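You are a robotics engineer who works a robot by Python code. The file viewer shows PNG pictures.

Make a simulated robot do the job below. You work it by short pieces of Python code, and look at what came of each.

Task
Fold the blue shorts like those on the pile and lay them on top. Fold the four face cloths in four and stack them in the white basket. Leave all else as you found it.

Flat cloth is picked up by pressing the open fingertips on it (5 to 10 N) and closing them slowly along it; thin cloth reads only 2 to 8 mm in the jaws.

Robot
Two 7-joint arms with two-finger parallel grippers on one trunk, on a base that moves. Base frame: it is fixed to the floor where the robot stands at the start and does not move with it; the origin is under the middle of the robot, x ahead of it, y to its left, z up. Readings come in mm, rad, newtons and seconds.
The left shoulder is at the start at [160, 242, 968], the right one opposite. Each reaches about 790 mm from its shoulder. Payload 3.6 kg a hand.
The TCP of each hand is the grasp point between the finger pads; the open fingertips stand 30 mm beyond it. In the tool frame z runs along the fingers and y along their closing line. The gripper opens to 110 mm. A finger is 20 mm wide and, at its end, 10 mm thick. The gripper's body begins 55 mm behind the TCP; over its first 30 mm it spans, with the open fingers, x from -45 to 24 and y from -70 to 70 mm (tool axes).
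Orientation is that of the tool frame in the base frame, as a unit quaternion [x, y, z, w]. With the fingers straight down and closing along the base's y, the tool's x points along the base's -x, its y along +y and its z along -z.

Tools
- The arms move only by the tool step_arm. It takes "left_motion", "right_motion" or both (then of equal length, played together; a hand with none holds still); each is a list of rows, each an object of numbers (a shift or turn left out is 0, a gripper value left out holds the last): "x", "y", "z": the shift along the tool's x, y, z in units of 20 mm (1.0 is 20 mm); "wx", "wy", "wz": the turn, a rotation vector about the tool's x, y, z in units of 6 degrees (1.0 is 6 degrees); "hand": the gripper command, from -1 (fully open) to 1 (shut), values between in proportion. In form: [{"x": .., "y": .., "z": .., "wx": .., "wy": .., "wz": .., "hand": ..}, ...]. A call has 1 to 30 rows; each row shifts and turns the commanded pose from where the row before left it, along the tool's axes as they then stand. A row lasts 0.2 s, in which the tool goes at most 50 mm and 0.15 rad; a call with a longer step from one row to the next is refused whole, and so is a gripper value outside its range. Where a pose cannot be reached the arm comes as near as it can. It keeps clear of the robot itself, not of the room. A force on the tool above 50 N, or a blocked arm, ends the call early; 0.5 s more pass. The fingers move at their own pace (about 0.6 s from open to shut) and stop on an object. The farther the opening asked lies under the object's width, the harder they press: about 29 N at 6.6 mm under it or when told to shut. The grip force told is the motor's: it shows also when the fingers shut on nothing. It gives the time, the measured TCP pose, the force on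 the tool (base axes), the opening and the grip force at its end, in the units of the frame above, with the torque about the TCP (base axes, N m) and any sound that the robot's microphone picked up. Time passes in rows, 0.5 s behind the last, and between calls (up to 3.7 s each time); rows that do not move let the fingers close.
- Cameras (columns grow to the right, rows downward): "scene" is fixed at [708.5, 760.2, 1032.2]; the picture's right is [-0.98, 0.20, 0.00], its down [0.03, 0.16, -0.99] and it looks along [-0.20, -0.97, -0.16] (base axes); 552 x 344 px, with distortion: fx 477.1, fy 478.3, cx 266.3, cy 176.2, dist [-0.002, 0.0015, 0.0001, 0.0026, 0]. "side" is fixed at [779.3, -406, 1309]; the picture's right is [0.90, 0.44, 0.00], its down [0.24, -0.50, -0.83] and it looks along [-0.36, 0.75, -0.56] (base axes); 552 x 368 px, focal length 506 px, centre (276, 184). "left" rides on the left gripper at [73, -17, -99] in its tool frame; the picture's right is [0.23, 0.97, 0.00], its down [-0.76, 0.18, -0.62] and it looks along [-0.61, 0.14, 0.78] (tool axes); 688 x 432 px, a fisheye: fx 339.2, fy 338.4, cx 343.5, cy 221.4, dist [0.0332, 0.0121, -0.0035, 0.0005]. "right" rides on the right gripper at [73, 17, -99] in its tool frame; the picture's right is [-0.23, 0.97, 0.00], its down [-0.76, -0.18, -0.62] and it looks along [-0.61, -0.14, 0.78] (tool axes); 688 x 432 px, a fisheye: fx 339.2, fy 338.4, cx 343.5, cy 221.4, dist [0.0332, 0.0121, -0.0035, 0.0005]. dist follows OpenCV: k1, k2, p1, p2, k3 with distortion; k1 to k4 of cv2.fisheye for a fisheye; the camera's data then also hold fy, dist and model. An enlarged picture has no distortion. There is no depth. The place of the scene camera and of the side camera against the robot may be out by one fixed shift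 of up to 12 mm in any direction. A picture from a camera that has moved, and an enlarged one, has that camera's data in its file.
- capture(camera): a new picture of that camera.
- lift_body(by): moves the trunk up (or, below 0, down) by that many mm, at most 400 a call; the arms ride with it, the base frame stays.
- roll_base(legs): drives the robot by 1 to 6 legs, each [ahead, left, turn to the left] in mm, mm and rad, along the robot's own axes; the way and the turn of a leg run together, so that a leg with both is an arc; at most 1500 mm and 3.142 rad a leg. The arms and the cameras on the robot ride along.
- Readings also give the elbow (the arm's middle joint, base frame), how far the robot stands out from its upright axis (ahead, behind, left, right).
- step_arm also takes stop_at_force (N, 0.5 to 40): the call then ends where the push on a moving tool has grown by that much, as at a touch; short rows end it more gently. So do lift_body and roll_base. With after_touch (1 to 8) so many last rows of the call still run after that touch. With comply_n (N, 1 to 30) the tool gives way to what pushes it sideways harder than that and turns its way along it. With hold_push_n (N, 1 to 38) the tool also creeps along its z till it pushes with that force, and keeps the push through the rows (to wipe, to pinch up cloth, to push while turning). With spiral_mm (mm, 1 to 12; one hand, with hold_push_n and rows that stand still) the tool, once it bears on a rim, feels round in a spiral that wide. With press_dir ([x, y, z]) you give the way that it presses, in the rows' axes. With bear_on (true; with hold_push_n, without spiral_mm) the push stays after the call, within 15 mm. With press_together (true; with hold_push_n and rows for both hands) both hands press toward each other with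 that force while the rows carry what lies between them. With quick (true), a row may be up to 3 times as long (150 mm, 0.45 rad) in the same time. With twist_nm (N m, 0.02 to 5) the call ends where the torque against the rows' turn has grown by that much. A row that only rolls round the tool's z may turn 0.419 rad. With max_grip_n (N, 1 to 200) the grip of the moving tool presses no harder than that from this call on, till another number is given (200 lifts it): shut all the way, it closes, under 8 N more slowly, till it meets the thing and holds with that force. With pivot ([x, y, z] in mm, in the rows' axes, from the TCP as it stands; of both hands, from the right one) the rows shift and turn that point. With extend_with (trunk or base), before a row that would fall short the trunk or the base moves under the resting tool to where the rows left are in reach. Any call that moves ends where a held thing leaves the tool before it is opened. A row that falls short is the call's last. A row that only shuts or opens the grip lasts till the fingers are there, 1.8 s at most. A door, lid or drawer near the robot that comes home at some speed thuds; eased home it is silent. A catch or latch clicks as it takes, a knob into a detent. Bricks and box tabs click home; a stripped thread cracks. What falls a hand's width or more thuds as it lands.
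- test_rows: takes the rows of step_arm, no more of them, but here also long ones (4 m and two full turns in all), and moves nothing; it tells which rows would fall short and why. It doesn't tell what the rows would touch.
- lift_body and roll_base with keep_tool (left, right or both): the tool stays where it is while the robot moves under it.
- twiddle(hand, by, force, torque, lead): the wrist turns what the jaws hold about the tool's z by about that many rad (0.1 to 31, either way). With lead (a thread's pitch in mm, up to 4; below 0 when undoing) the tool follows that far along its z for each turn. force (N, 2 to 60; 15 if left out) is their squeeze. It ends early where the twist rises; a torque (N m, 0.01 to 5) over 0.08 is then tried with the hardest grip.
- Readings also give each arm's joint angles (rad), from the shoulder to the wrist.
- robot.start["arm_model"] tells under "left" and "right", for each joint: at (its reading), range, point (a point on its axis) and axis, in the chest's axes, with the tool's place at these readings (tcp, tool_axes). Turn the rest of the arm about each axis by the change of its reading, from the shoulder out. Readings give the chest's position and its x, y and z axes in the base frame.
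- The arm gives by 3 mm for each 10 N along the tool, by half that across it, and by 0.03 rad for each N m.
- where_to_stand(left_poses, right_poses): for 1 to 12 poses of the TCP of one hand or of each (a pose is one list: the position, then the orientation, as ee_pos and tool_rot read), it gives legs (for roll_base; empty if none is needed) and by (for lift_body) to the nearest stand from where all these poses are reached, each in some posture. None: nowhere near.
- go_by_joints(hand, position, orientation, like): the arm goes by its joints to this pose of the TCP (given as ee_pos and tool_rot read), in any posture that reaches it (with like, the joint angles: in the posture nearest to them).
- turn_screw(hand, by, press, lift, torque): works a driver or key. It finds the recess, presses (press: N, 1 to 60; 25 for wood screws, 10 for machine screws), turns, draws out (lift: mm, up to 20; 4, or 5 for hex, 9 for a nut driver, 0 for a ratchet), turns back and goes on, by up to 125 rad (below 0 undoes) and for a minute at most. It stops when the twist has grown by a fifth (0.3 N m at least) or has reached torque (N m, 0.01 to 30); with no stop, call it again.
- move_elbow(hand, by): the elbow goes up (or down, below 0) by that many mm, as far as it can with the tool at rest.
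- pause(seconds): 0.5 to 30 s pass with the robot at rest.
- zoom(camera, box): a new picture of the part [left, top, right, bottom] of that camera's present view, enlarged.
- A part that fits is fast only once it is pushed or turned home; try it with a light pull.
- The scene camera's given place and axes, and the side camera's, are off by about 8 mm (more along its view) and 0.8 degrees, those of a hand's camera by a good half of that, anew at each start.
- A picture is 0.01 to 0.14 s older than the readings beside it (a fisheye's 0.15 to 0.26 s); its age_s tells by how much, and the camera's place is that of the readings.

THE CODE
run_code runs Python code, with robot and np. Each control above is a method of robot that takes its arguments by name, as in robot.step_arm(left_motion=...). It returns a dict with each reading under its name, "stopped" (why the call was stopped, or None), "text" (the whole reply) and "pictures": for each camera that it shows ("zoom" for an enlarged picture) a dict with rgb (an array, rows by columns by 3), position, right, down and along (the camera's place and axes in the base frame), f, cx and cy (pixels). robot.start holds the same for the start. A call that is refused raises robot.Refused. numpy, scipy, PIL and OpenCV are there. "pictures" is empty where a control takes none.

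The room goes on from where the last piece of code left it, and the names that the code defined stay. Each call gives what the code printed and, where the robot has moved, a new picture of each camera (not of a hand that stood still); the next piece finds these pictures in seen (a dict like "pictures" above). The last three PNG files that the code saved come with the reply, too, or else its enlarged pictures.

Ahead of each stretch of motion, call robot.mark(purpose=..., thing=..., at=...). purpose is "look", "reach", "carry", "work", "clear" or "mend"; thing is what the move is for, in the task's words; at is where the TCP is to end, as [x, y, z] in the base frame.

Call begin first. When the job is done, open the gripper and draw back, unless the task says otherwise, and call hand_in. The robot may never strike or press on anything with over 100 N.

Request:
begin()

```text
The code runs in /workdir/runs/start0.
time_s: 0.0
left_ee_pos: [509.3, 306.0, 984.8]
left_tool_rot: [-0.004, 1.0, -0.001, 0.002]
left_wrist_force: [0.0, 0.0, 0.0]
left_ft_torque: [0.0, 0.0, 0.0]
left_width: 110.0
left_finger_force: 0.0
left_joint angles: [2.789, 1.005, -1.93, 1.841, 2.864, -2.238, 1.621]
left_elbow: [298.0, 489.8, 1099.1]
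right_ee_pos: [446.3, -97.2, 974.2]
right_tool_rot: [-0.003, 1.0, 0.002, 0.001]
right_wrist_force: [0.0, 0.0, 0.0]
right_ft_torque: [0.0, 0.0, 0.0]
right_width: 110.0
right_finger_force: 0.1
right_joint angles: [2.545, 0.55, -1.531, 1.995, -1.677, 2.049, -2.351]
right_elbow: [395.9, -379.9, 1121.0]
trunk travel left (down, up): [-89.0, 674.0]
robot x, y, heading: [-1.9, -0.7, 0.001]
stands out: [560.0, 270.0, 560.0, 440.0]
chest position: [142.2, 0.2, 975.3]
chest axes: [[0.9192, 0.0, -0.3938], [0.0, 1.0, -0.0001], [0.3938, 0.0001, 0.9192]]
at 0 s; pictures: scene, right, left, side
```

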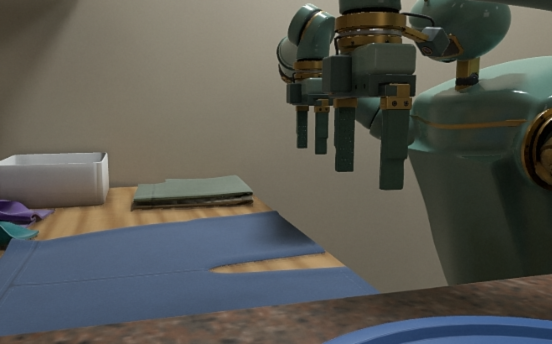

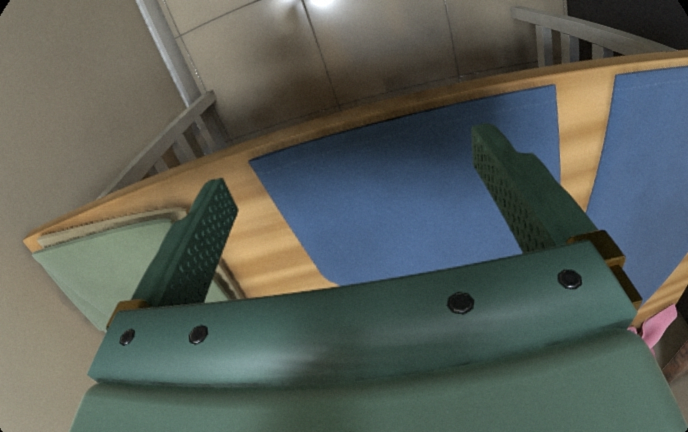

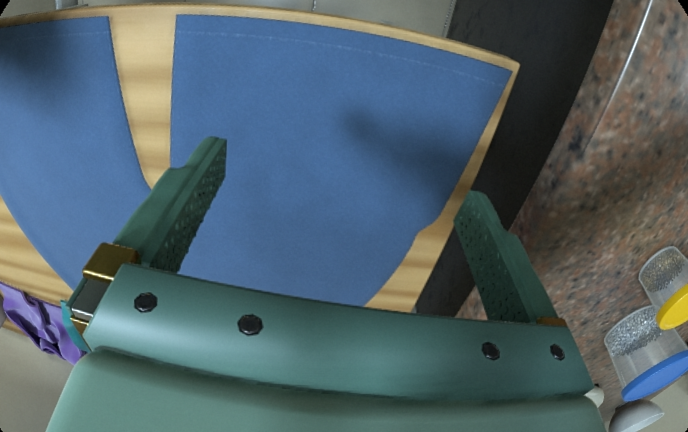

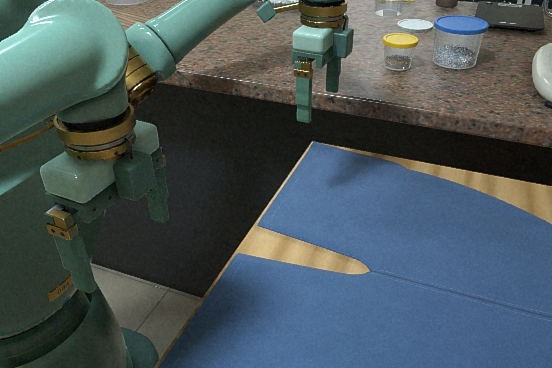

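```python
import cv2
from PIL import Image
print(robot.start.keys())
for k,v in robot.start['pictures'].items():
    print(k,{a:(b if a!='rgb' else b.shape) for a,b in v.items()})
print(robot.start['arm_model'])
z=robot.zoom(camera='scene',box=[0,130,280,260])
print(z['text'])
z2=robot.zoom(camera='scene',box=[120,160,270,230])
z3=robot.zoom(camera='scene',box=[0,140,130,260])
```

```text
dict_keys(['stopped', 'text', 'time_s', 'left_ee_pos', 'left_tool_rot', 'left_wrist_force', 'left_ft_torque', 'left_width', 'left_finger_force', 'left_joint angles', 'left_elbow', 'right_ee_pos', 'right_tool_rot', 'right_wrist_force', 'right_ft_torque', 'right_width', 'right_finger_force', 'right_joint angles', 'right_elbow', 'trunk travel left (down, up)', 'robot x, y, heading', 'stands out', 'chest position', 'chest axes', 'pictures', 'arm_model'])
scene {'position': array([ 708.5,  760.2, 1032.2]), 'right': array([-0.9799,  0.1994,  0.    ]), 'down': array([ 0.0323,  0.1586, -0.9868]), 'along': array([-0.1968, -0.967 , -0.1618]), 'f': 477.1, 'cx': 266.3, 'cy': 176.2, 'fy': 478.3, 'dist': array([-0.002 ,  0.0015,  0.0001,  0.0026,  0.    ]), 'model': 'radial', 'age_s': 0.121, 'rgb': (344, 552, 3)}
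right {'position': array([ 373. ,  -81.7, 1072.8]), 'right': array([0.2219, 0.9751, 0.0042]), 'down': array([ 0.7608, -0.1759,  0.6248]), 'along': array([ 0.6099, -0.1354, -0.7809]), 'f': 339.2, 'cx': 343.5, 'cy': 221.4, 'fy': 338.4, 'dist': array([ 0.0332,  0.0121, -0.0035,  0.0005]), 'model': 'fisheye', 'age_s': 0.228, 'rgb': (432, 688, 3)}
left {'position': array([ 436.3,  288.4, 1083.8]), 'right': array([-0.2364,  0.9716, -0.0014]), 'down': array([0.7571, 0.1851, 0.6266]), 'along': array([ 0.6092,  0.1471, -0.7794]), 'f': 339.2, 'cx': 343.5, 'cy': 221.4, 'fy': 338.4, 'dist': array([ 0.0332,  0.0121, -0.0035,  0.0005]), 'model': 'fisheye', 'age_s': 0.252, 'rgb': (432, 688, 3)}
side {'position': array([ 779.3, -406. , 1309. ]), 'right': array([0.8999, 0.4362, 0.    ]), 'down': array([ 0.2435, -0.5023, -0.8297]), 'along': array([-0.3619,  0.7466, -0.5582]), 'f': 505.5, 'cx': 276.0, 'cy': 184.0, 'age_s': 0.119, 'rgb': (368, 552, 3)}
{'left': {'at': [2.78904, 1.00479, -1.93016, 1.84045, 2.86461, -2.23769, 1.62159], 'range': [[-1.15192, 2.96706], [-0.40143, 2.56563], [-2.56563, 2.56563], [0.03491, 2.51327], [-2.86234, 2.86234], [-2.86234, 2.86234], [-3.00197, 3.00197]], 'point': [[19.2, 173.6, 0.1], [19.2, 241.6, 0.1], [36.5, 320.6, 47.2], [94.4, 490.3, 175.3], [153.2, 444.8, 237.0], [257.3, 306.0, 327.9], [279.2, 305.9, 277.4]], 'axis': [[0.0, -1.0, -0.0001], [-0.9387, -0.0001, 0.3446], [-0.1848, -0.844, -0.5036], [0.7765, 0.1887, -0.6012], [-0.5314, 0.7088, -0.4639], [-0.9927, 0.0364, 0.1146], [-0.3979, 0.0007, 0.9174]], 'slides': [False, False, False, False, False, False, False], 'tcp': [332.9, 305.8, 153.5], 'tool_axes': [[-0.9174, -0.0092, -0.3979], [-0.0081, 1.0, -0.0043], [0.3979, -0.0007, -0.9174]]}, 'right': {'at': [2.54434, 0.5496, -1.53083, 1.99421, -1.67744, 2.04849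, -2.35078], 'range': [[-1.15192, 2.96706], [-0.40143, 2.56563], [-2.56563, 2.56563], [0.03491, 2.51327], [-2.86234, 2.86234], [-2.86234, 2.86234], [-3.00197, 3.00197]], 'point': [[19.2, -173.8, 0.0], [19.2, -241.8, 0.0], [64.0, -290.7, 66.1], [176.2, -379.9, 233.4], [195.8, -292.2, 269.0], [203.7, -98.1, 293.4], [225.5, -97.9, 242.9]], 'axis': [[0.0, -1.0, -0.0001], [0.8273, 0.0001, -0.5618], [0.4791, -0.5224, 0.7054], [-0.8383, -0.0341, 0.5441], [0.0403, 0.9914, 0.1243], [-0.3707, 0.6076, -0.7024], [0.3963, 0.0036, -0.9181]], 'slides': [False, False, False, False, False, False, False], 'tcp': [279.0, -97.4, 118.9], 'tool_axes': [[-0.9181, -0.005, -0.3963], [-0.006, 1.0, 0.0013], [0.3963, 0.0036, -0.9181]]}}
1.96 times; it has an f, cx and cy of its own
at 0 s; pictures: 002_zoom.png, 003_zoom.png, 004_zoom.png
```

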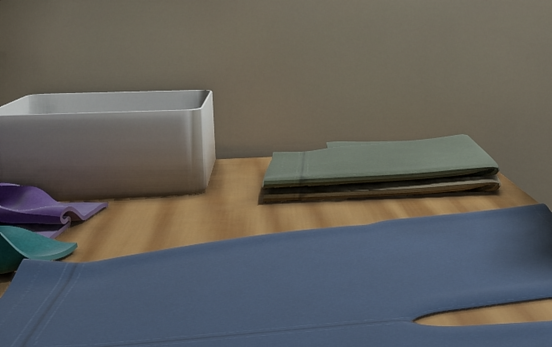

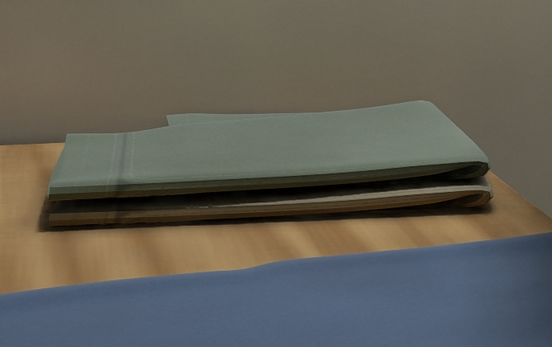

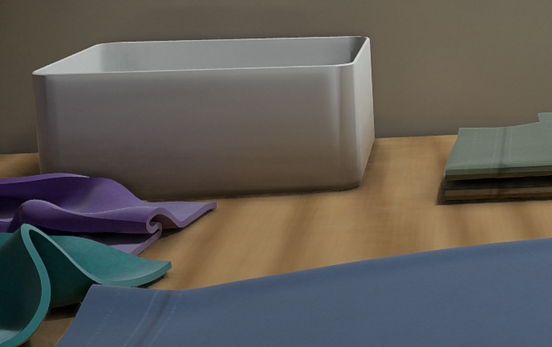

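```python
from scipy.spatial.transform import Rotation as Rot
def ray(p,u,v):
    m=p.get('model'); fx=p['f']; fy=p.get('fy',fx)
    K=np.array([[fx,0,p['cx']],[0,fy,p['cy']],[0,0,1.]])
    pt=np.array([[[u,v]]],float)
    if m=='fisheye':
        xd=(u-p['cx'])/fx; yd=(v-p['cy'])/fy; rd=np.hypot(xd,yd); k=p['dist']; th=rd
        for _ in range(30):
            f=th*(1+k[0]*th**2+k[1]*th**4+k[2]*th**6+k[3]*th**8)-rd
            df=1+3*k[0]*th**2+5*k[1]*th**4+7*k[2]*th**6+9*k[3]*th**8
            th-=f/df
        s=np.sin(th)/max(rd,1e-9)
        d=xd*s*p['right']+yd*s*p['down']+np.cos(th)*p['along']
    else:
        if 'dist' in p and p['dist'] is not None:
            x,y=cv2.undistortPoints(pt,K,np.array(p['dist'],float))[0,0]
        else: x,y=(u-p['cx'])/fx,(v-p['cy'])/fy
        d=x*p['right']+y*p['down']+p['along']
    return np.array(p['position'],float),d/np.linalg.norm(d)
def onz(p,u,v,z):
    o,d=ray(p,u,v); return o+d*(z-o[2])/d[2]
def proj(p,X):
    X=np.atleast_2d(np.array(X,float))-p['position']
    x=X@p['right'];y=X@p['down'];z=X@p['along']
    fx=p['f']; fy=p.get('fy',fx)
    if p.get('model')=='fisheye':
        r=np.hypot(x,y); th=np.arctan2(r,z);k=p['dist']
        td=th*(1+k[0]*th**2+k[1]*th**4+k[2]*th**6+k[3]*th**8)
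        a=x/np.maximum(r,1e-9)*td;b=y/np.maximum(r,1e-9)*td
        bad=th>1.5
    else:
        bad=z<1
        z=np.maximum(z,1)
        a=x/z;b=y/z
        if p.get('dist') is not None:
            k=p['dist'];r2=a*a+b*b
            c=1+k[0]*r2+k[1]*r2*r2
            a,b=a*c+2*k[2]*a*b+k[3]*(r2+2*a*a), b*c+k[2]*(r2+2*b*b)+2*k[3]*a*b
    out=np.stack([a*fx+p['cx'],b*fy+p['cy']],1); out[bad]=-1e4
    return out
def tri(*obs):
    A=np.zeros((3,3));b=np.zeros(3);rs=[]
    for p,u,v in obs:
        o,d=ray(p,u,v);M=np.eye(3)-np.outer(d,d);A+=M;b+=M@o;rs.append((o,M))
    X=np.linalg.solve(A,b)
    return X.round(1),[round(float(np.linalg.norm(M@(X-o))),1) for o,M in rs]
def ortho(p,z,xr=(250,1250),yr=(-750,650),s=1.0,grid=True,name=None):
    # top view: up = +x, left = +y
    xs=np.arange(xr[1],xr[0],-1/s);ys=np.arange(yr[1],yr[0],-1/s)
    Xg,Yg=np.meshgrid(xs,ys,indexing='ij')
    P=np.stack([Xg.ravel(),Yg.ravel(),np.full(Xg.size,z)],1)
    uv=proj(p,P).astype(np.float32).reshape(len(xs),len(ys),2)
    im=cv2.remap(np.ascontiguousarray(p['rgb']),uv[...,0],uv[...,1],cv2.INTER_CUBIC)
    if grid:
        st=100 if s<1.2 else 50
        for x in range(int(np.ceil(xr[0]/st))*st,int(xr[1])+1,st):
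            r=int((xr[1]-x)*s);ov=im.copy();cv2.line(ov,(0,r),(im.shape[1],r),(255,255,255),1);im=cv2.addWeighted(im,.75,ov,.25,0);cv2.putText(im,str(x),(2,r-2),0,.4,(255,255,0),1)
        for y in range(int(np.ceil(yr[0]/st))*st,int(yr[1])+1,st):
            c=int((yr[1]-y)*s);ov=im.copy();cv2.line(ov,(c,0),(c,im.shape[0]),(255,255,255),1);im=cv2.addWeighted(im,.75,ov,.25,0);cv2.putText(im,str(y),(c+2,12),0,.4,(255,255,0),1)
    if name: Image.fromarray(im).save(name)
    return im
S=robot.start['pictures']
print('crotch',tri((S['scene'],210,270.5),(S['side'],370,270.5)))
print('L leg inner hem',tri((S['left'],176,14),(S['side'],258,225),(S['right'],616,75),(S['scene'],346,266.5)))
print('R leg inner hem',tri((S['left'],108,16),(S['side'],240,253.5),(S['right'],555,85),(S['scene'],326,251)))
print('L leg outer hem',tri((S['left'],513,72),(S['side'],313,141)))
print('R leg outer hem',tri((S['right'],249,161),(S['scene'],276,210.5)))
```

```text
crotch (array([663.8, 135.1, 799.1]), [4.0, 4.0])
L leg inner hem (array([473.7, 158.2, 800.6]), [4.0, 2.2, 3.9, 1.0])
R leg inner hem (array([479.4,  88. , 799.3]), [3.4, 3.0, 3.8, 1.7])
L leg outer hem (array([455.8, 440. , 808.5]), [2.8, 2.8])
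R leg outer hem (array([ 494.5, -197.6,  799.3]), [2.0, 2.0])
at 0 s; pictures: none, as the robot has not moved
```

```python
a=ortho(S['side'],800,xr=(350,1250),yr=(-750,650),s=.8)
b=ortho(S['scene'],800,xr=(350,1250),yr=(-750,650),s=.8)
Image.fromarray(np.vstack([a,b])).save('o1.png')
a=ortho(S['left'],800,xr=(350,1350),yr=(-750,650),s=.8)
b=ortho(S['right'],800,xr=(350,1350),yr=(-750,650),s=.8)
Image.fromarray(np.vstack([a,b])).save('o2.png')
```

```text
at 0 s; pictures: o1.png, o2.png
```

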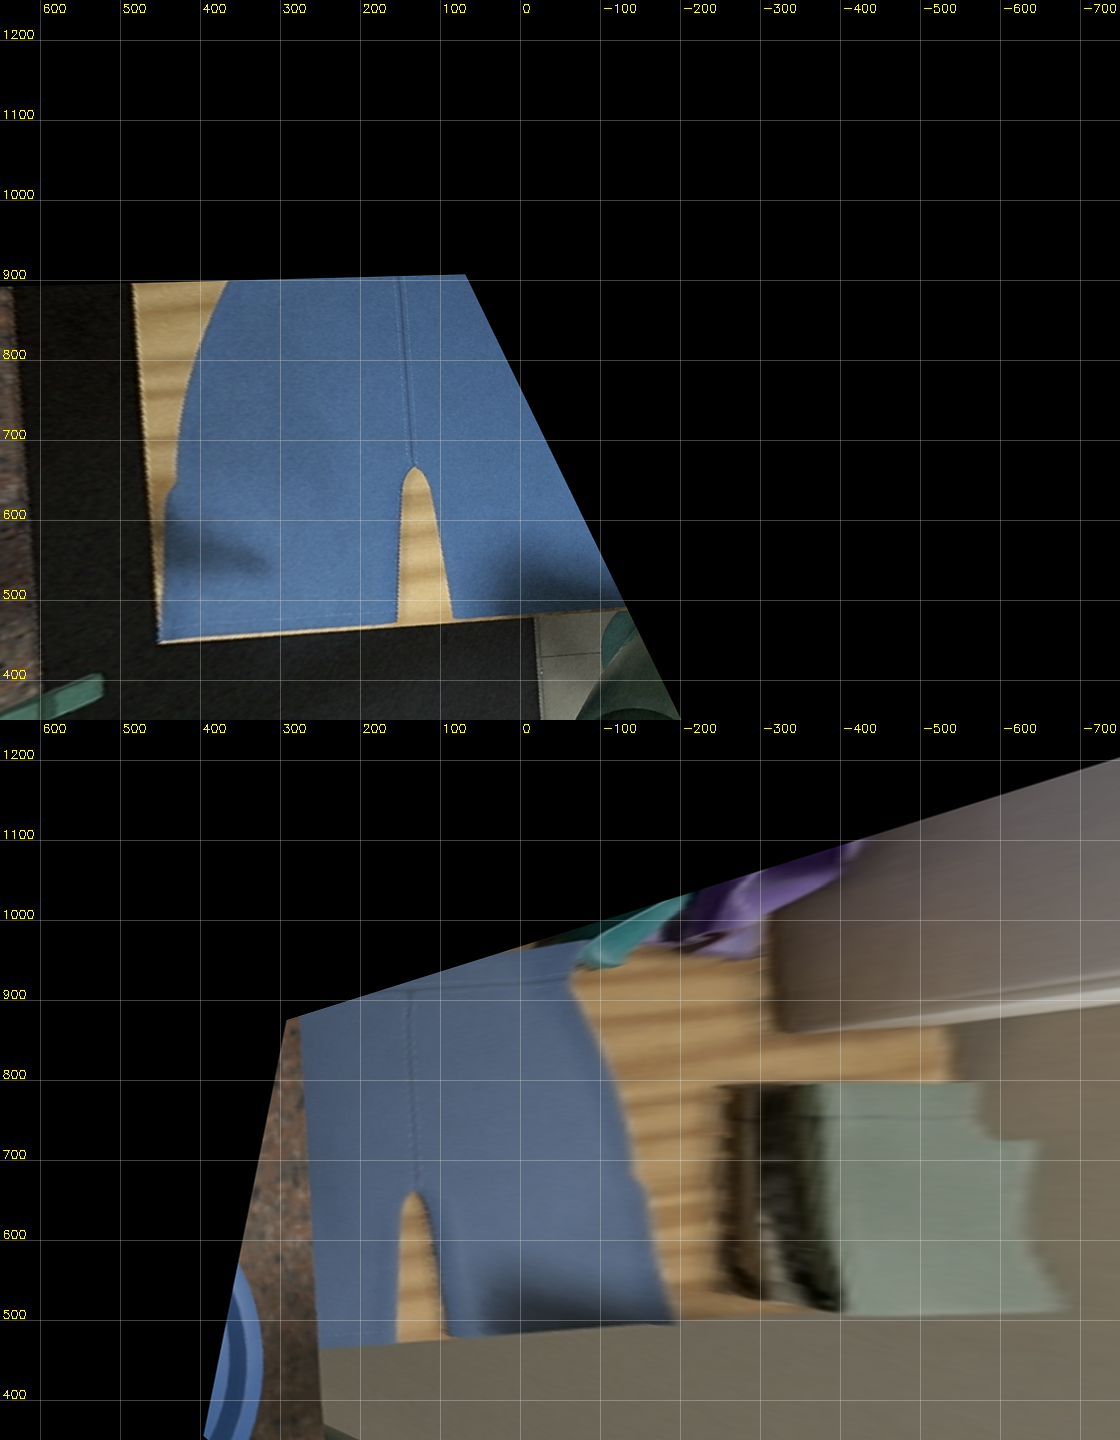

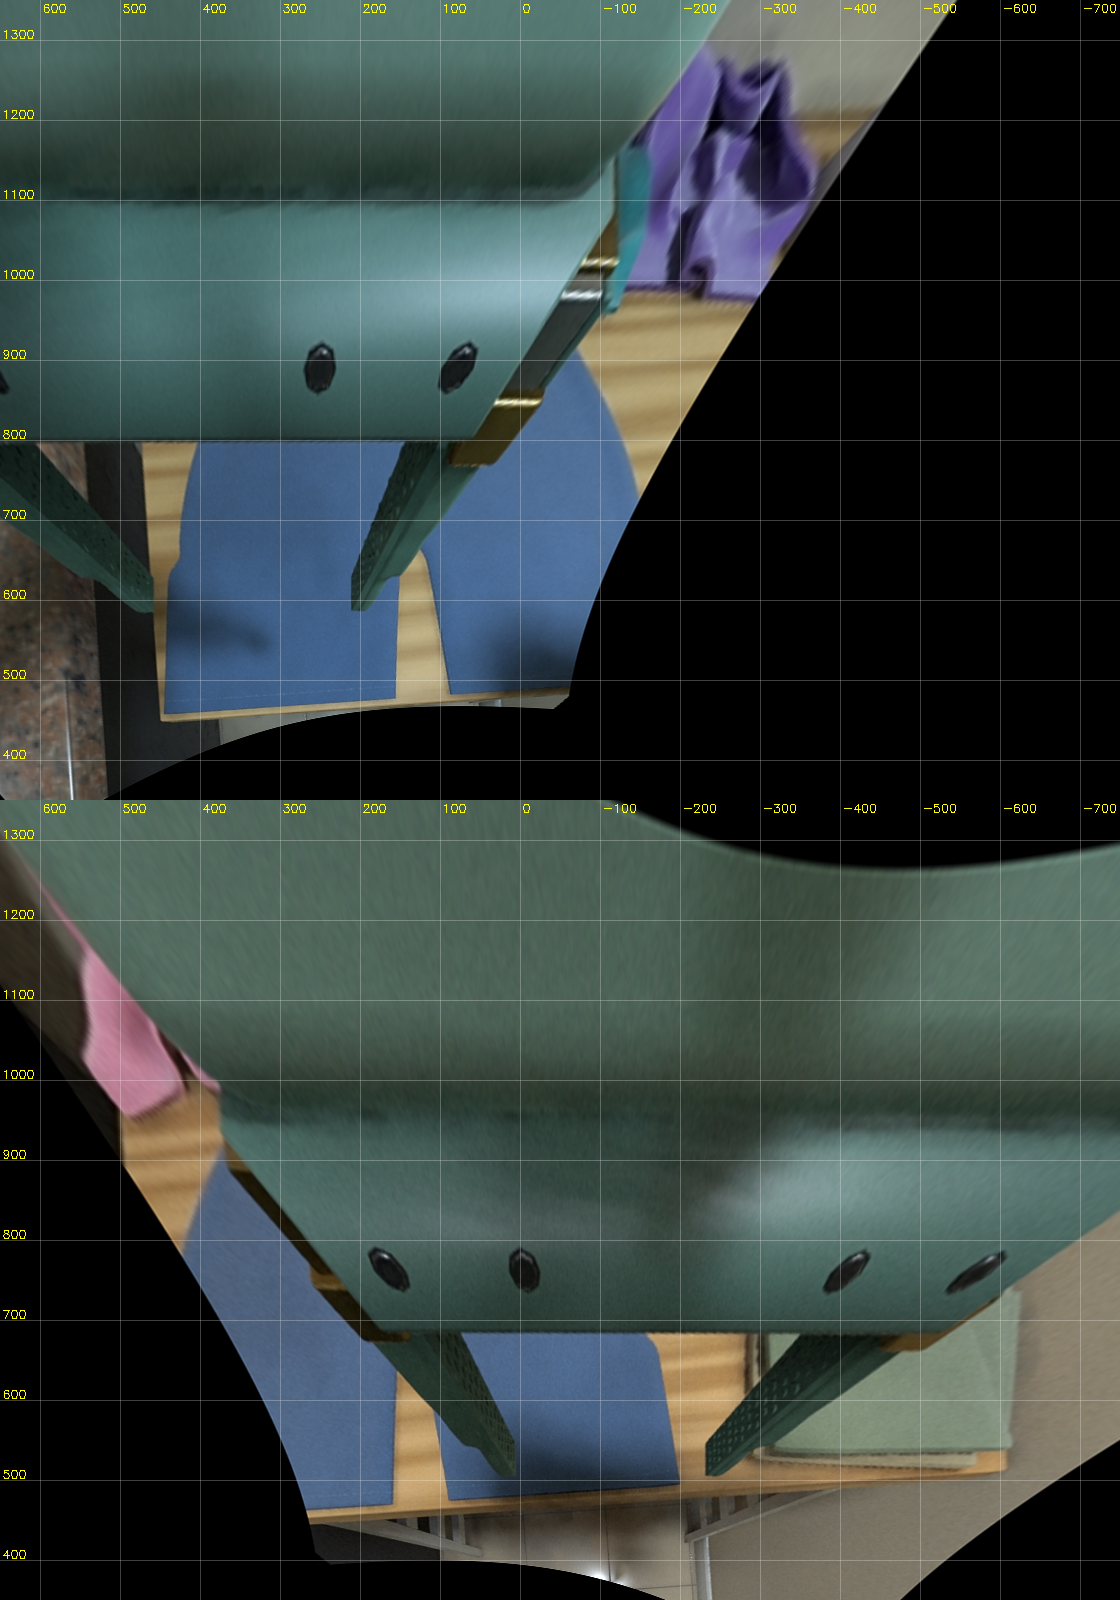

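```python
import time
def zm(cam,box,name=None,up=1):
    r=robot.zoom(camera=cam,box=list(box)); p=r['pictures']['zoom']
    if name:
        im=p['rgb']
        if up!=1: im=cv2.resize(im,None,fx=up,fy=up,interpolation=cv2.INTER_CUBIC)
        Image.fromarray(im).save(name)
    return p
def bright(im,g=0.6):
    return (255*(im/255.)**g).astype(np.uint8)
za=zm('scene',[125,168,205,218]); Image.fromarray(cv2.resize(bright(za['rgb']),None,fx=2,fy=2,interpolation=cv2.INTER_CUBIC)).save('a.png')
zb=zm('scene',[190,168,270,218]); Image.fromarray(cv2.resize(bright(zb['rgb']),None,fx=2,fy=2,interpolation=cv2.INTER_CUBIC)).save('b.png')
zc=zm('right',[10,170,270,340],'c.png',1.5)
```

```text
at 0 s; pictures: a.png, b.png, c.png
```

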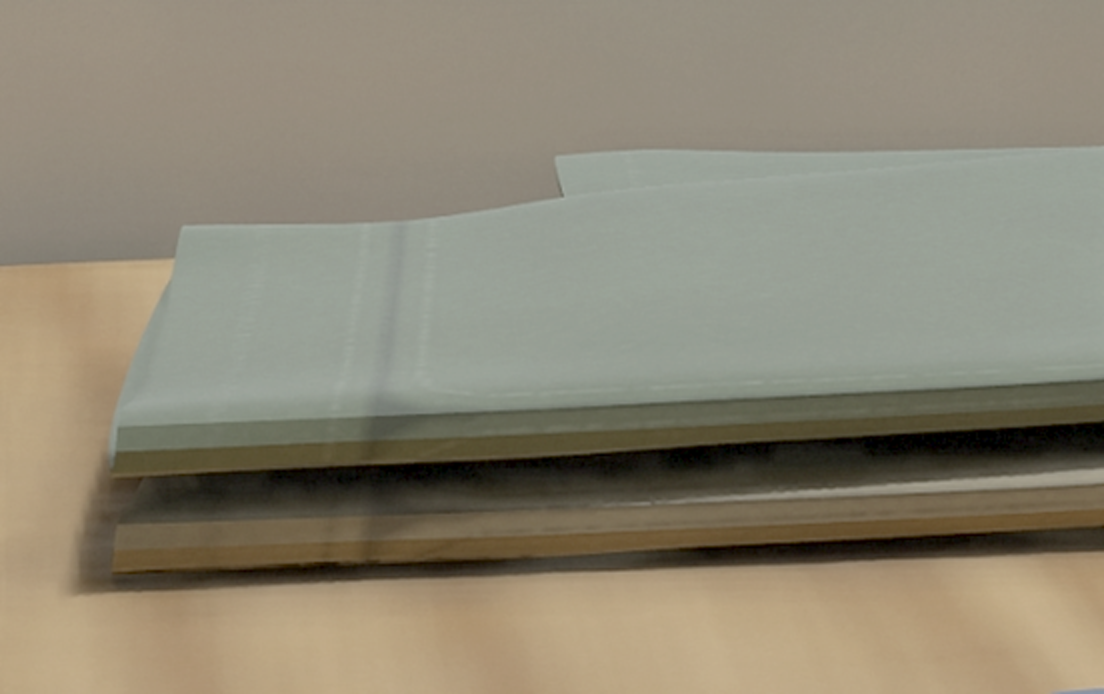

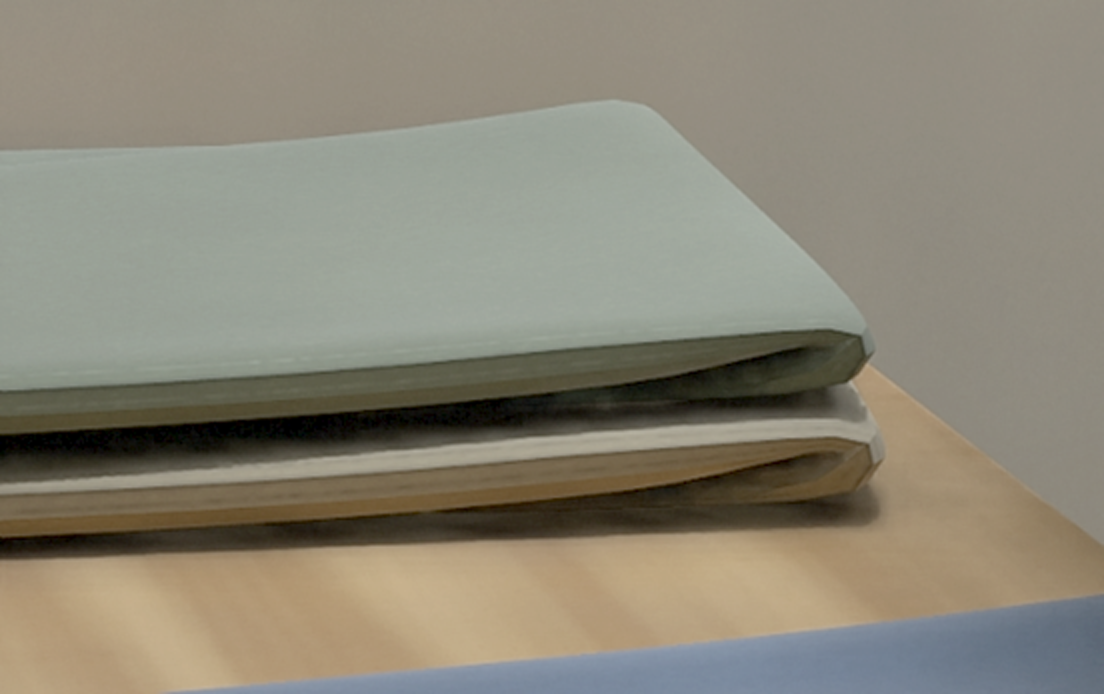

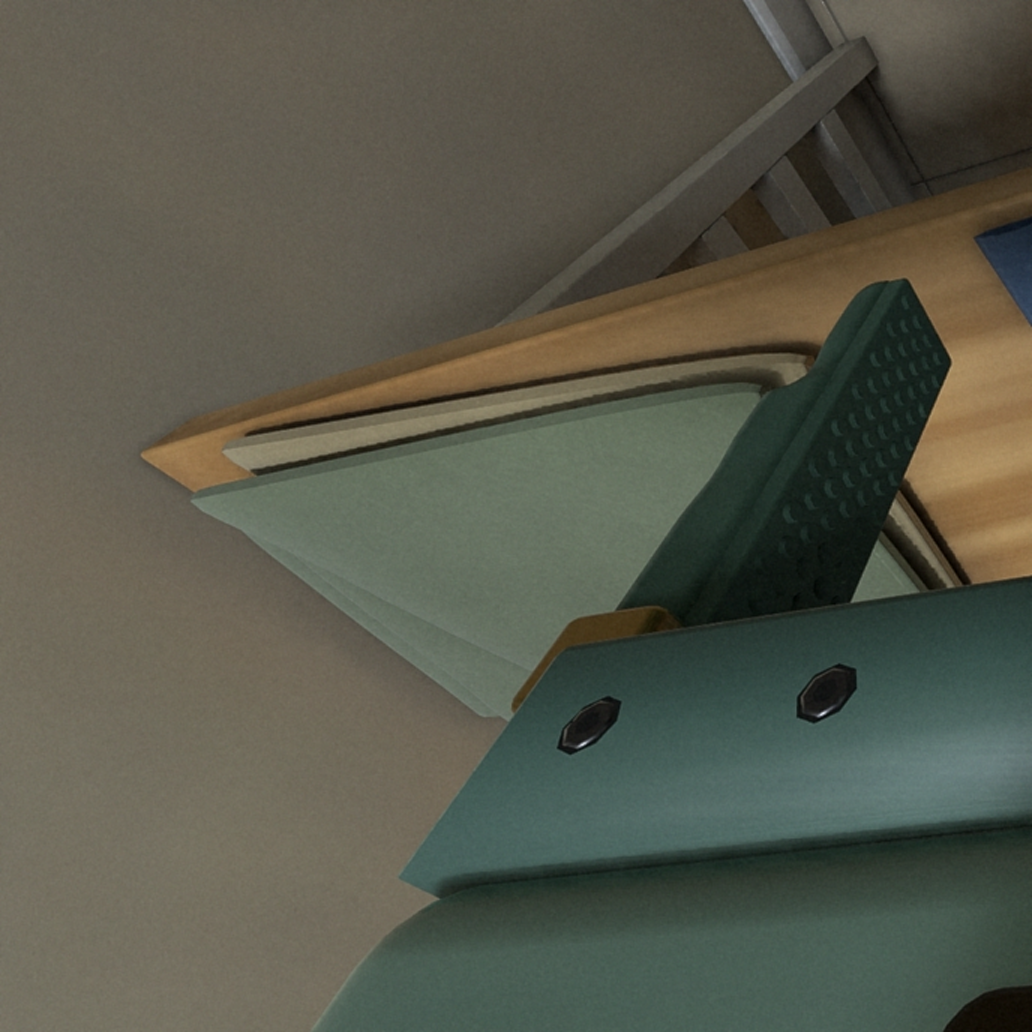

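```python
print('green near -y',tri((zc,195/1.5,497/1.5),(zb,635/2,103/2)))
print('green near +y',tri((zc,775/1.5,390/1.5),(zb,866/2,335/2)))
print('green hem corner',tri((zc,485/1.5,715/1.5),(za,557/2,157/2)))
print('beige near +y',tri((zc,808/1.5,360/1.5),(zb,880/2,445/2)))
for z in (820,830,835):
  print('waist +y top',onz(za,120/2,412/2,z).round(),'waist -y',onz(za,183/2,228/2,z).round())
print('beige waist +y bottom',onz(za,113/2,573/2,803).round(), onz(za,113/2,573/2,799).round())
R=S['right']
print('table corner',onz(R,23,241,797).round(), 'table left corner',onz(S['left'],519,64,797).round())
print('wall foot',onz(R,152,0,0).round(),onz(R,200,90,0).round())
print('leg foot',onz(R,214,97,0).round(),onz(R,516,14,0).round(),onz(R,688,52,0).round())
L=S['left']
print('counter foot',onz(L,455,0,0).round(),onz(L,448,30,0).round(),onz(S['side'],93,264,0).round(),onz(S['side'],198,295,0).round())
print('jar yellow',tri((L,676,300),(S['side'],401,40)))
for z in (880,900,920):
  print(z,onz(S['side'],300,92,z).round(),onz(S['side'],550,125,z).round(),onz(S['scene'],0,337,z).round(),onz(S['scene'],540,278,z).round(),onz(L,560,150,z).round())
zk=zm('scene',[0,140,130,260])
print('basket bottom near',onz(zk,358,187,797).round(),onz(zk,376,140,797).round(),onz(zk,150,199,797).round())
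```

```text
green near -y (array([ 527.6, -570.4,  817.4]), [3.0, 3.0])
green near +y (array([ 528.1, -289. ,  822.5]), [2.2, 2.2])
green hem corner (array([ 724.4, -606.9,  806.1]), [1.8, 1.8])
beige near +y (array([ 527.5, -281.7,  805.7]), [2.6, 2.6])
waist +y top [ 788. -284.  820.] waist -y [ 788. -449.  820.]
waist +y top [ 785. -235.  830.] waist -y [ 785. -392.  830.]
waist +y top [ 783. -210.  835.] waist -y [ 783. -363.  835.]
beige waist +y bottom [ 787. -246.  803.] [ 789. -263.  799.]
table corner [ 516. -611.  797.] table left corner [450. 451. 797.]
wall foot [ 214. -652.    0.] [ 554. -609.    0.]
leg foot [ 593. -571.    0.] [521. 442.   0.] [ 668. 1283.    0.]
counter foot [373. 616.   0.] [470. 626.   0.] [-453.  561.    0.] [-12. 600.   0.]
jar yellow (array([557. , 651.8, 960.4]), [7.0, 7.0])
880 [396. 499. 880.] [870. 563. 880.] [821. 445. 880.] [401. 424. 880.] [491. 467. 880.]
900 [414. 457. 900.] [866. 517. 900.] [806. 486. 900.] [442. 468. 900.] [485. 450. 900.]
920 [432. 414. 920.] [861. 472. 920.] [791. 528. 920.] [482. 513. 920.] [480. 432. 920.]
basket bottom near [ 859. -332.  797.] [ 868. -532.  797.] [1005. -321.  797.]
at 0 s; pictures: 008_zoom.png
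```

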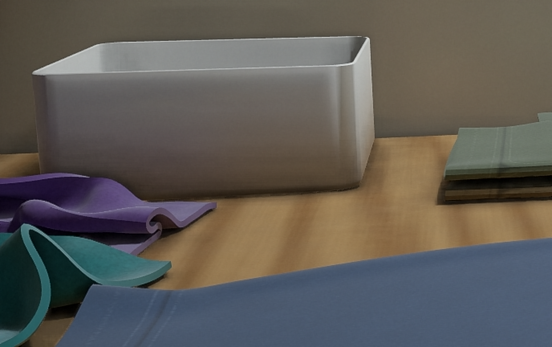

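```python
AM=robot.start['arm_model']
ST=dict(robot.start)
def fk(side,q,chest_p=None,chest_R=None):
    m=AM[side]
    if chest_p is None:
        chest_p=np.array(ST['chest position']); chest_R=np.array(ST['chest axes']).T
    Rr=np.eye(3);t=np.zeros(3);pts=[];axs=[]
    for i in range(7):
        p=np.array(m['point'][i]);a=np.array(m['axis'][i]);a=a/np.linalg.norm(a)
        pts.append(chest_p+chest_R@(Rr@p+t));axs.append(chest_R@Rr@a)
        Ri=Rot.from_rotvec(a*(q[i]-m['at'][i])).as_matrix()
        t=Rr@(p-Ri@p)+t;Rr=Rr@Ri
    P=chest_p+chest_R@(Rr@np.array(m['tcp'])+t)
    Rt=chest_R@Rr@np.array(m['tool_axes']).T
    return P,Rt,np.array(pts),np.array(axs)
for s in('left','right'):
    P,Rt,pts,axs=fk(s,ST[s+'_joint angles']);print(P.round(1),Rot.from_matrix(Rt).as_quat().round(3));print(pts.round())
def ony(p,u,v,y):
    o,d=ray(p,u,v); return o+d*(y-o[1])/d[1]
for uv in [(410,110),(411,150),(423,200),(437,250),(446,284)]:
    print(uv,ony(S['scene'],*uv,0).round(),ony(S['scene'],*uv,80).round())
print('base front',[onz(S['side'],158,352,z).round() for z in (100,200,300)],[onz(S['side'],135,333,z).round() for z in (100,200,300)])
def quat(R): return Rot.from_matrix(R).as_quat()
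def ori(yaw=0,pitch=0,roll=0):
    # fingers down; pitch>0: fingers lean to the hand's ahead; roll>0: fingers lean to the hand's left; yaw about base z
    R0=np.diag([-1.,1,-1])
    return Rot.from_euler('z',yaw,degrees=True).as_matrix()@Rot.from_euler('y',-pitch,degrees=True).as_matrix()@Rot.from_euler('x',roll,degrees=True).as_matrix()@R0
def pose(p,R): return [float(x) for x in p]+[float(x) for x in quat(R)]
r=robot.where_to_stand(left_poses=[pose([925,345,820],ori(0,35)),pose([950,-50,830],ori(0,35))],right_poses=[pose([490,410,827],ori(90,0)),pose([520,-170,835],ori(90,0))])
print(r['text'])
r=robot.where_to_stand(right_poses=[pose([925,345,820],ori(0,35)),pose([950,-50,830],ori(0,35))],left_poses=[pose([490,410,827],ori(-90,0)),pose([520,-170,835],ori(-90,0))])
print(r['text'])
```

```text
[508.6 306.1 985.2] [-0.004  1.    -0.     0.002]
[[ 160.  174.  968.]
 [ 160.  242.  968.]
 [ 194.  321. 1004.]
 [ 298.  491. 1099.]
 [ 376.  445. 1133.]
 [ 508.  306. 1175.]
 [ 508.  306. 1120.]]
[445.2 -97.4 974.8] [-0.003  1.     0.001  0.001]
[[ 160. -174.  968.]
 [ 160. -242.  968.]
 [ 227. -291. 1011.]
 [ 396. -380. 1121.]
 [ 428. -292. 1146.]
 [ 445.  -98. 1165.]
 [ 445.  -98. 1110.]]
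(410, 110) [ 303.    0. 1011.] [ 346.   80. 1014.]
(411, 150) [297.   0. 943.] [341.  80. 952.]
(423, 200) [269.   0. 853.] [316.  80. 872.]
(437, 250) [236.   0. 758.] [286.  80. 787.]
(446, 284) [214.   0. 692.] [266.  80. 727.]
base front [array([ 67., 287., 100.]), array([126., 229., 200.]), array([185., 172., 300.])] [array([-36., 312., 100.]), array([ 32., 253., 200.]), array([ 99., 193., 300.])]
legs: [[375.0, 75.0, 0.0], [0.0, 0.0, -1.571]]
by: 200.0
legs: [[375.0, 75.0, 0.0], [0.0, 0.0, 1.571]]
by: 200.0
at 0 s; pictures: scene, side
```

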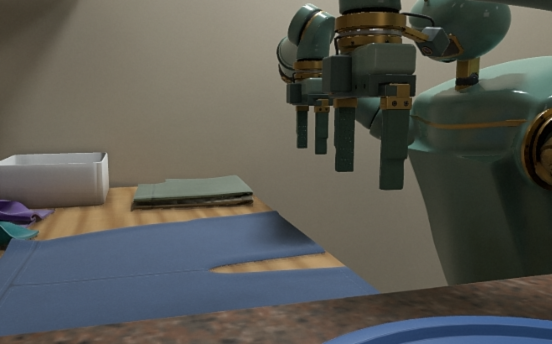

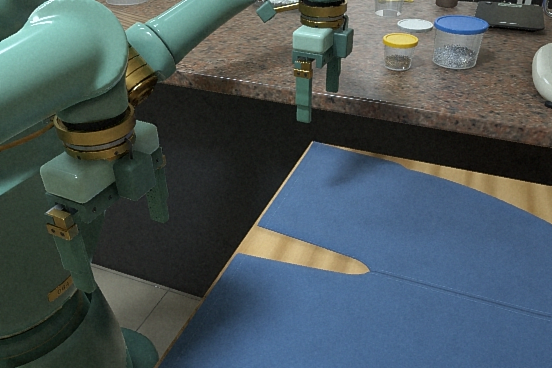

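```python
def cur(side):
    return np.array(ST[side+'_ee_pos'],float),Rot.from_quat(ST[side+'_tool_rot']).as_matrix()
def mkrows(p,R,wps):
    rows=[]
    for w in wps:
        p2,R2=np.array(w[0],float),w[1]
        d=R.T@(p2-p)/20; rv=np.degrees(Rot.from_matrix(R.T@R2).as_rotvec())/6
        r=dict(x=float(d[0]),y=float(d[1]),z=float(d[2]),wx=float(rv[0]),wy=float(rv[1]),wz=float(rv[2]))
        if len(w)>2 and w[2] is not None: r['hand']=float(np.clip(1-2*w[2]/110,-1,1))
        rows.append(r);p,R=p2,R2
    return rows
def Rz(a): return Rot.from_euler('z',a,degrees=True).as_matrix()
def as_from(stand,p,R):
    # pose that, for the present stand, equals (p,R) seen from another stand (x,y,deg)
    bx,by,bh=ST['robot x, y, heading']
    M=Rz(np.degrees(bh))@Rz(stand[2]).T
    return M@(np.array(p,float)-[stand[0],stand[1],0])+[bx,by,0],M@R
def test(stand,left=None,right=None):
    kw={}
    for s,w in(('left',left),('right',right)):
        if w:
            ww=[as_from(stand,a[0],a[1]) if stand is not None else a for a in w]
            kw[s+'_motion']=mkrows(*cur(s),ww)
    t=time.time();r=robot.test_rows(**kw)
    return r['text']
t=time.time()
print(test((130,130,10),right=[([600,200,950],ori(60,30)),([495,420,900],ori(90,45)),([495,420,818],ori(90,45))]))
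print(test((130,130,10),left=[([800,400,950],ori(0,30)),([930,345,900],ori(0,45)),([930,345,818],ori(0,45))]))
print(time.time()-t)
```

```text
every row is in reach
every row is in reach
0.3595442771911621
at 0 s; pictures: scene, side
```

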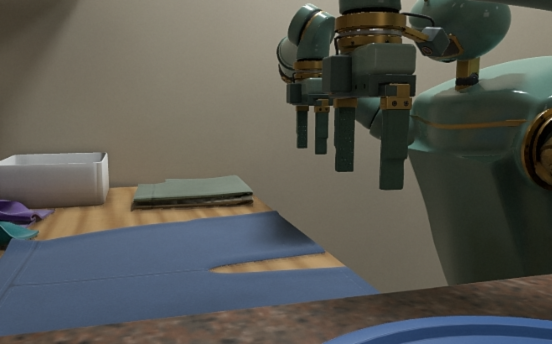

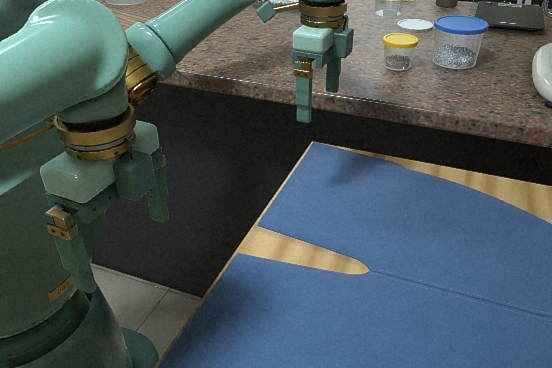

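```python
def ok(t): return t.startswith('every row is in reach')
Rs=[([600,200,950],ori(60,25)),([500,420,900],ori(90,35)),([500,420,820],ori(90,35))]
Re=Rs+[([505,300,1010],ori(90,40)),([512,125,1100],ori(90,45)),([520,-50,1020],ori(90,50)),([528,-170,840],ori(90,55))]
Ls=[([800,400,950],ori(0,30)),([925,345,900],ori(0,40)),([925,345,818],ori(0,40))]
Le=Ls+[([930,280,960],ori(0,40)),([935,148,1010],ori(0,40)),([940,20,960],ori(-10,40)),([947,-50,840],ori(-20,40))]
for h in (0,10,-10):
  for dx in (110,140,170):
    out=[]
    for dy in (40,80,120,160):
        st=(dx,dy,h)
        out.append(''.join('X' if ok(t) else '.' for t in (test(st,right=Rs),test(st,right=Re),test(st,left=Ls),test(st,left=Le))))
    print(h,dx,out)
print(test((140,80,0),right=Re));print(test((140,80,0),left=Le))
```

```text
0 110 ['..X.', '..X.', '..X.', '..X.']
0 140 ['..XX', '..X.', 'X.X.', 'X.X.']
0 170 ['..XX', '..XX', '..X.', 'X.X.']
10 110 ['..X.', 'X.X.', 'X.X.', 'X.X.']
10 140 ['..X.', 'X.X.', 'X.X.', 'X.X.']
10 170 ['..X.', 'X.X.', 'X.X.', 'X.X.']
-10 110 ['..XX', '..XX', '..X.', '..X.']
-10 140 ['..XX', '..XX', '..XX', '..X.']
-10 170 ['..XX', '..XX', '..XX', '..XX']
right hand would fall short: row 2, 3, 4, 5, 6, 7 (row 2: joint 2, 7 at its end (1 is at the shoulder); short by 45.0 mm and 0.105 rad; another posture of the arm reaches the last pose; with extend_with the robot looks for a place from which the rows are in reach)
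left hand would fall short: row 7 (row 7: joint 2 at its end (1 is at the shoulder); short by 116.0 mm and 0.157 rad; no clear posture reaches the last pose from here; it does with the base 100.0 mm ahead and 0.0 to the left; with extend_with the robot looks for a place from which the rows are in reach)
at 0 s; pictures: scene, side
```

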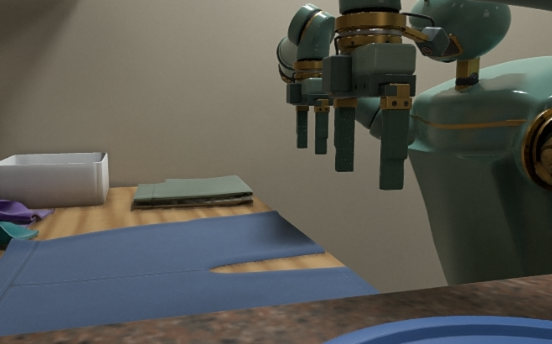

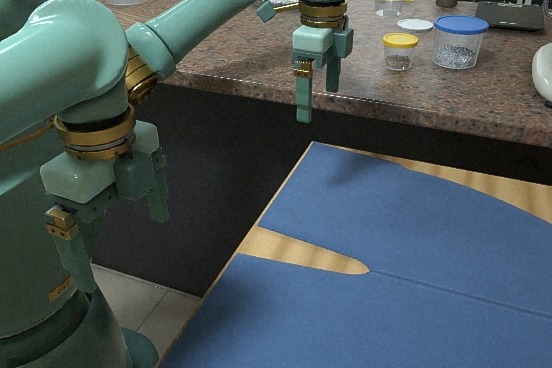

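```python
def o2(az,tilt,spin=0):
    # fingers lean by tilt toward azimuth az; spin 0: camera on top
    return ori(az+180,-tilt)@Rz(spin)
def chest_at(stand):
    bx,by,bh=ST['robot x, y, heading']
    cp=np.array(ST['chest position']);cR=np.array(ST['chest axes']).T
    if stand is None: return cp,cR
    M=Rz(stand[2])@Rz(np.degrees(bh)).T
    return M@(cp-[bx,by,0])+[stand[0],stand[1],0],M@cR
def ik(side,p,R,q0,stand=None,it=60,center=0.0):
    cp,cR=chest_at(stand);rg=np.array(AM[side]['range']);q=np.array(q0,float)
    for k in range(it):
        P,Rt,pts,axs=fk(side,q,cp,cR)
        e=np.r_[(np.array(p)-P)/300,Rot.from_matrix(R@Rt.T).as_rotvec()]
        if np.linalg.norm(e)<1e-4: break
        J=np.vstack([np.cross(axs,P-pts).T/300,axs.T]);W=np.ones(7)
        for _ in range(3):
            Jw=J*W;dq=W*(Jw.T@np.linalg.solve(Jw@Jw.T+1e-3*np.eye(6),e))
            hit=((q+dq>rg[:,1])&(q>=rg[:,1]-1e-6))|((q+dq<rg[:,0])&(q<=rg[:,0]+1e-6))
            if not (hit&(W>0)).any(): break
            W[hit]=0
        n=np.abs(dq).max()
        if n>.3: dq*=.3/n
        q=np.clip(q+dq,rg[:,0],rg[:,1])
    P,Rt,pts,axs=fk(side,q,cp,cR)
    return q,np.linalg.norm(P-p),np.linalg.norm(Rot.from_matrix(R@Rt.T).as_rotvec()),pts
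def follow(side,wps,stand=None,q=None,n=8,show=True):
    q=np.array(ST[side+'_joint angles'] if q is None else q)
    p,R,_,_=fk(side,q,*chest_at(stand))
    for w in wps:
        rv=Rot.from_matrix(R.T@w[1]).as_rotvec()
        for k in range(1,n+1):
            q,ep,er,pts=ik(side,p+(np.array(w[0])-p)*k/n,R@Rot.from_rotvec(rv*k/n).as_matrix(),q,stand)
        p,R=np.array(w[0],float),w[1]
        if show: print(side,np.round(p),q.round(2),'err',round(ep,1),round(er,2),'elbow',pts[3].round(),'wrist',pts[5].round())
    return q
Rs=[([600,200,950],o2(120,25)),([500,420,900],o2(90,35)),([500,420,820],o2(90,35))]
Re=Rs+[([505,300,1010],o2(90,40)),([512,125,1100],o2(90,45)),([520,-50,1020],o2(90,50)),([528,-170,840],o2(90,55))]
Ls=[([750,400,980],o2(90,10)),([925,345,900],o2(0,40)),([925,345,818],o2(0,40))]
Le=Ls+[([930,280,960],o2(0,40)),([935,148,1010],o2(0,40)),([940,20,960],o2(-10,40)),([947,-50,840],o2(-20,40))]
for h in (10,0,-10,-20):
  for dx in (110,140,170):
    out=[]
    for dy in (40,80,120,160):
        st=(dx,dy,h)
        out.append(''.join('X' if ok(t) else '.' for t in (test(st,right=Rs),test(st,right=Re),test(st,left=Ls),test(st,left=Le))))
    print(h,dx,out)
follow('right',Re,(140,100,0));follow('left',Le,(140,100,0))
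print(test((140,100,0),right=Re));print(test((140,100,0),left=Le))
```

```text
10 110 ['XXX.', 'XXX.', 'XXX.', 'XXX.']
10 140 ['..X.', 'X.X.', 'XXX.', 'XXX.']
10 170 ['..X.', 'X.X.', 'X.X.', 'X.X.']
0 110 ['..X.', '..X.', 'XXX.', 'XXX.']
0 140 ['..XX', '..X.', '..X.', 'XXX.']
0 170 ['..XX', '..XX', '..X.', 'X.X.']
-10 110 ['..XX', '..XX', '..X.', '..X.']
-10 140 ['..XX', '..XX', '..XX', '..X.']
-10 170 ['..XX', '..XX', '..XX', '..XX']
-20 110 ['....', '....', '....', '..XX']
-20 140 ['....', '....', '....', '....']
-20 170 ['....', '....', '....', '....']
right [600. 200. 950.] [ 2.22  0.11 -1.36  1.6  -1.61  1.71 -1.07] err 0.0 0.0 elbow [ 604. -148. 1050.] wrist [ 640.  130. 1122.]
right [500. 420. 900.] [ 2.22 -0.4  -1.45  1.45 -1.91  1.17  0.09] err 21.0 0.06 elbow [ 568.    7. 1039.] wrist [ 510.  290. 1058.]
right [500. 420. 820.] [ 1.86 -0.4  -1.47  1.48 -2.27  1.31  0.07] err 31.3 0.1 elbow [576.   7. 940.] wrist [520. 289. 975.]
right [ 505.  300. 1010.] [ 2.29 -0.09 -1.2   1.79 -1.86  1.39  0.04] err 0.0 0.0 elbow [ 591.  -86. 1074.] wrist [ 505.  178. 1156.]
right [ 512.  125. 1100.] [ 2.29  0.41 -0.89  2.04 -1.59  1.59 -0.15] err 0.0 0.0 elbow [ 576. -244. 1078.] wrist [ 512.   -9. 1234.]
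right [ 520.  -50. 1020.] [ 1.78  1.11 -0.57  2.35 -1.31  1.58 -0.62] err 0.0 0.0 elbow [ 457. -413.  962.] wrist [ 520. -196. 1142.]
right [ 528. -170.  840.] [ 1.11  1.83 -0.91  2.32 -0.85  1.13 -1.78] err 0.0 0.0 elbow [ 277. -448. 1024.] wrist [ 528. -326.  949.]
left [750. 400. 980.] [ 2.41  0.74 -1.6   1.43  2.82 -2.64  0.21] err 0.0 0.0 elbow [ 530.  530. 1073.] wrist [ 750.  367. 1167.]
left [925. 345. 900.] [ 1.56  0.33 -0.46  1.34  1.14 -2.01 -2.13] err 0.0 0.0 elbow [587. 430. 872.] wrist [ 803.  345. 1046.]
left [925. 345. 818.] [ 1.4   0.36 -0.5   1.38  1.02 -1.8  -2.2 ] err 0.0 0.0 elbow [565. 440. 828.] wrist [803. 345. 964.]
left [930. 280. 960.] [ 1.74  0.16 -0.49  1.2   1.14 -2.12 -2.02] err 0.0 0.0 elbow [609. 379. 919.] wrist [ 808.  280. 1106.]
left [ 935.  148. 1010.] [ 2.   -0.14 -0.6   0.77  1.03 -1.98 -1.98] err 0.0 0.0 elbow [ 608.  281. 1001.] wrist [ 813.  148. 1156.]
left [940.  20. 960.] [ 2.23 -0.4  -1.57  0.23  1.78 -1.34 -2.26] err 8.8 0.02 elbow [ 569.  193. 1038.] wrist [ 810.   47. 1102.]
left [947. -50. 840.] [ 2.   -0.4  -1.57  0.36  1.55 -1.07 -2.33] err 28.4 0.05 elbow [578. 193. 974.] wrist [805.  15. 980.]
right hand would fall short: row 2, 3 (row 2: joint 2 at its end (1 is at the shoulder); short by 20.0 mm and 0.052 rad; another posture of the arm reaches the last pose; with extend_with the robot looks for a place from which the rows are in reach)
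left hand would fall short: row 6, 7 (row 6: the arm is stretched; short by 32.0 mm and 0.035 rad; no clear posture reaches the last pose from here; it does with the base 100.0 mm ahead and 0.0 to the left; with extend_with the robot looks for a place from which the rows are in reach)
at 0 s; pictures: scene, side
```

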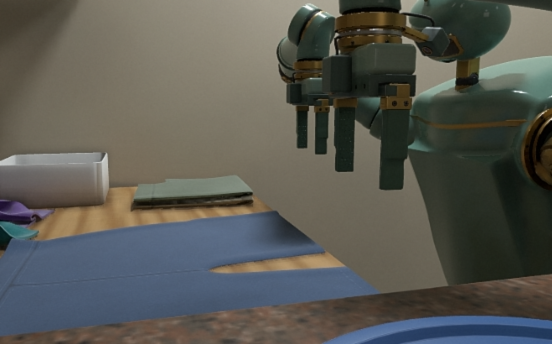

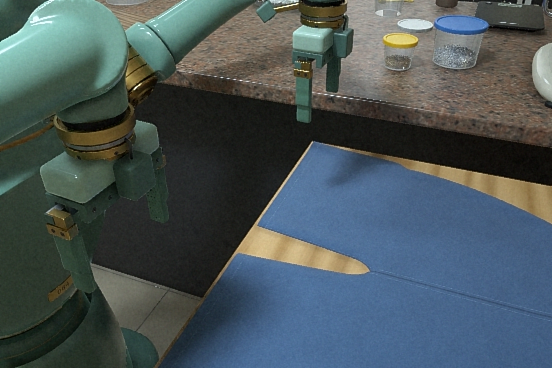

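```python
Sd=S['side']
for n,uv in dict(yel=(398,66),blue=(456,62),white=(545,95),white2=(533,65),bowl=(125,3),lap=(510,25)).items(): print(n,onz(Sd,*uv,903).round())
print('blue lid',tri((Sd,461,24),(L,668,372)))
zm('side',[90,0,552,160],'a.png',2)
zm('scene',[270,60,430,200],'b.png',1.5)
a=ortho(S['left'],800,xr=(430,830),yr=(50,500),s=2)
b=ortho(S['side'],800,xr=(430,830),yr=(50,500),s=2)
Image.fromarray(np.hstack([a,b])).save('c.png')
```

```text
yel [555. 673. 903.]
blue [666. 754. 903.]
white [852. 645. 903.]
white2 [822. 810. 903.]
bowl [-337.  832.  903.]
lap [ 749. 1105.  903.]
blue lid (array([658.5, 768.9, 981.9]), [1.0, 1.0])
at 0 s; pictures: a.png, b.png, c.png
```

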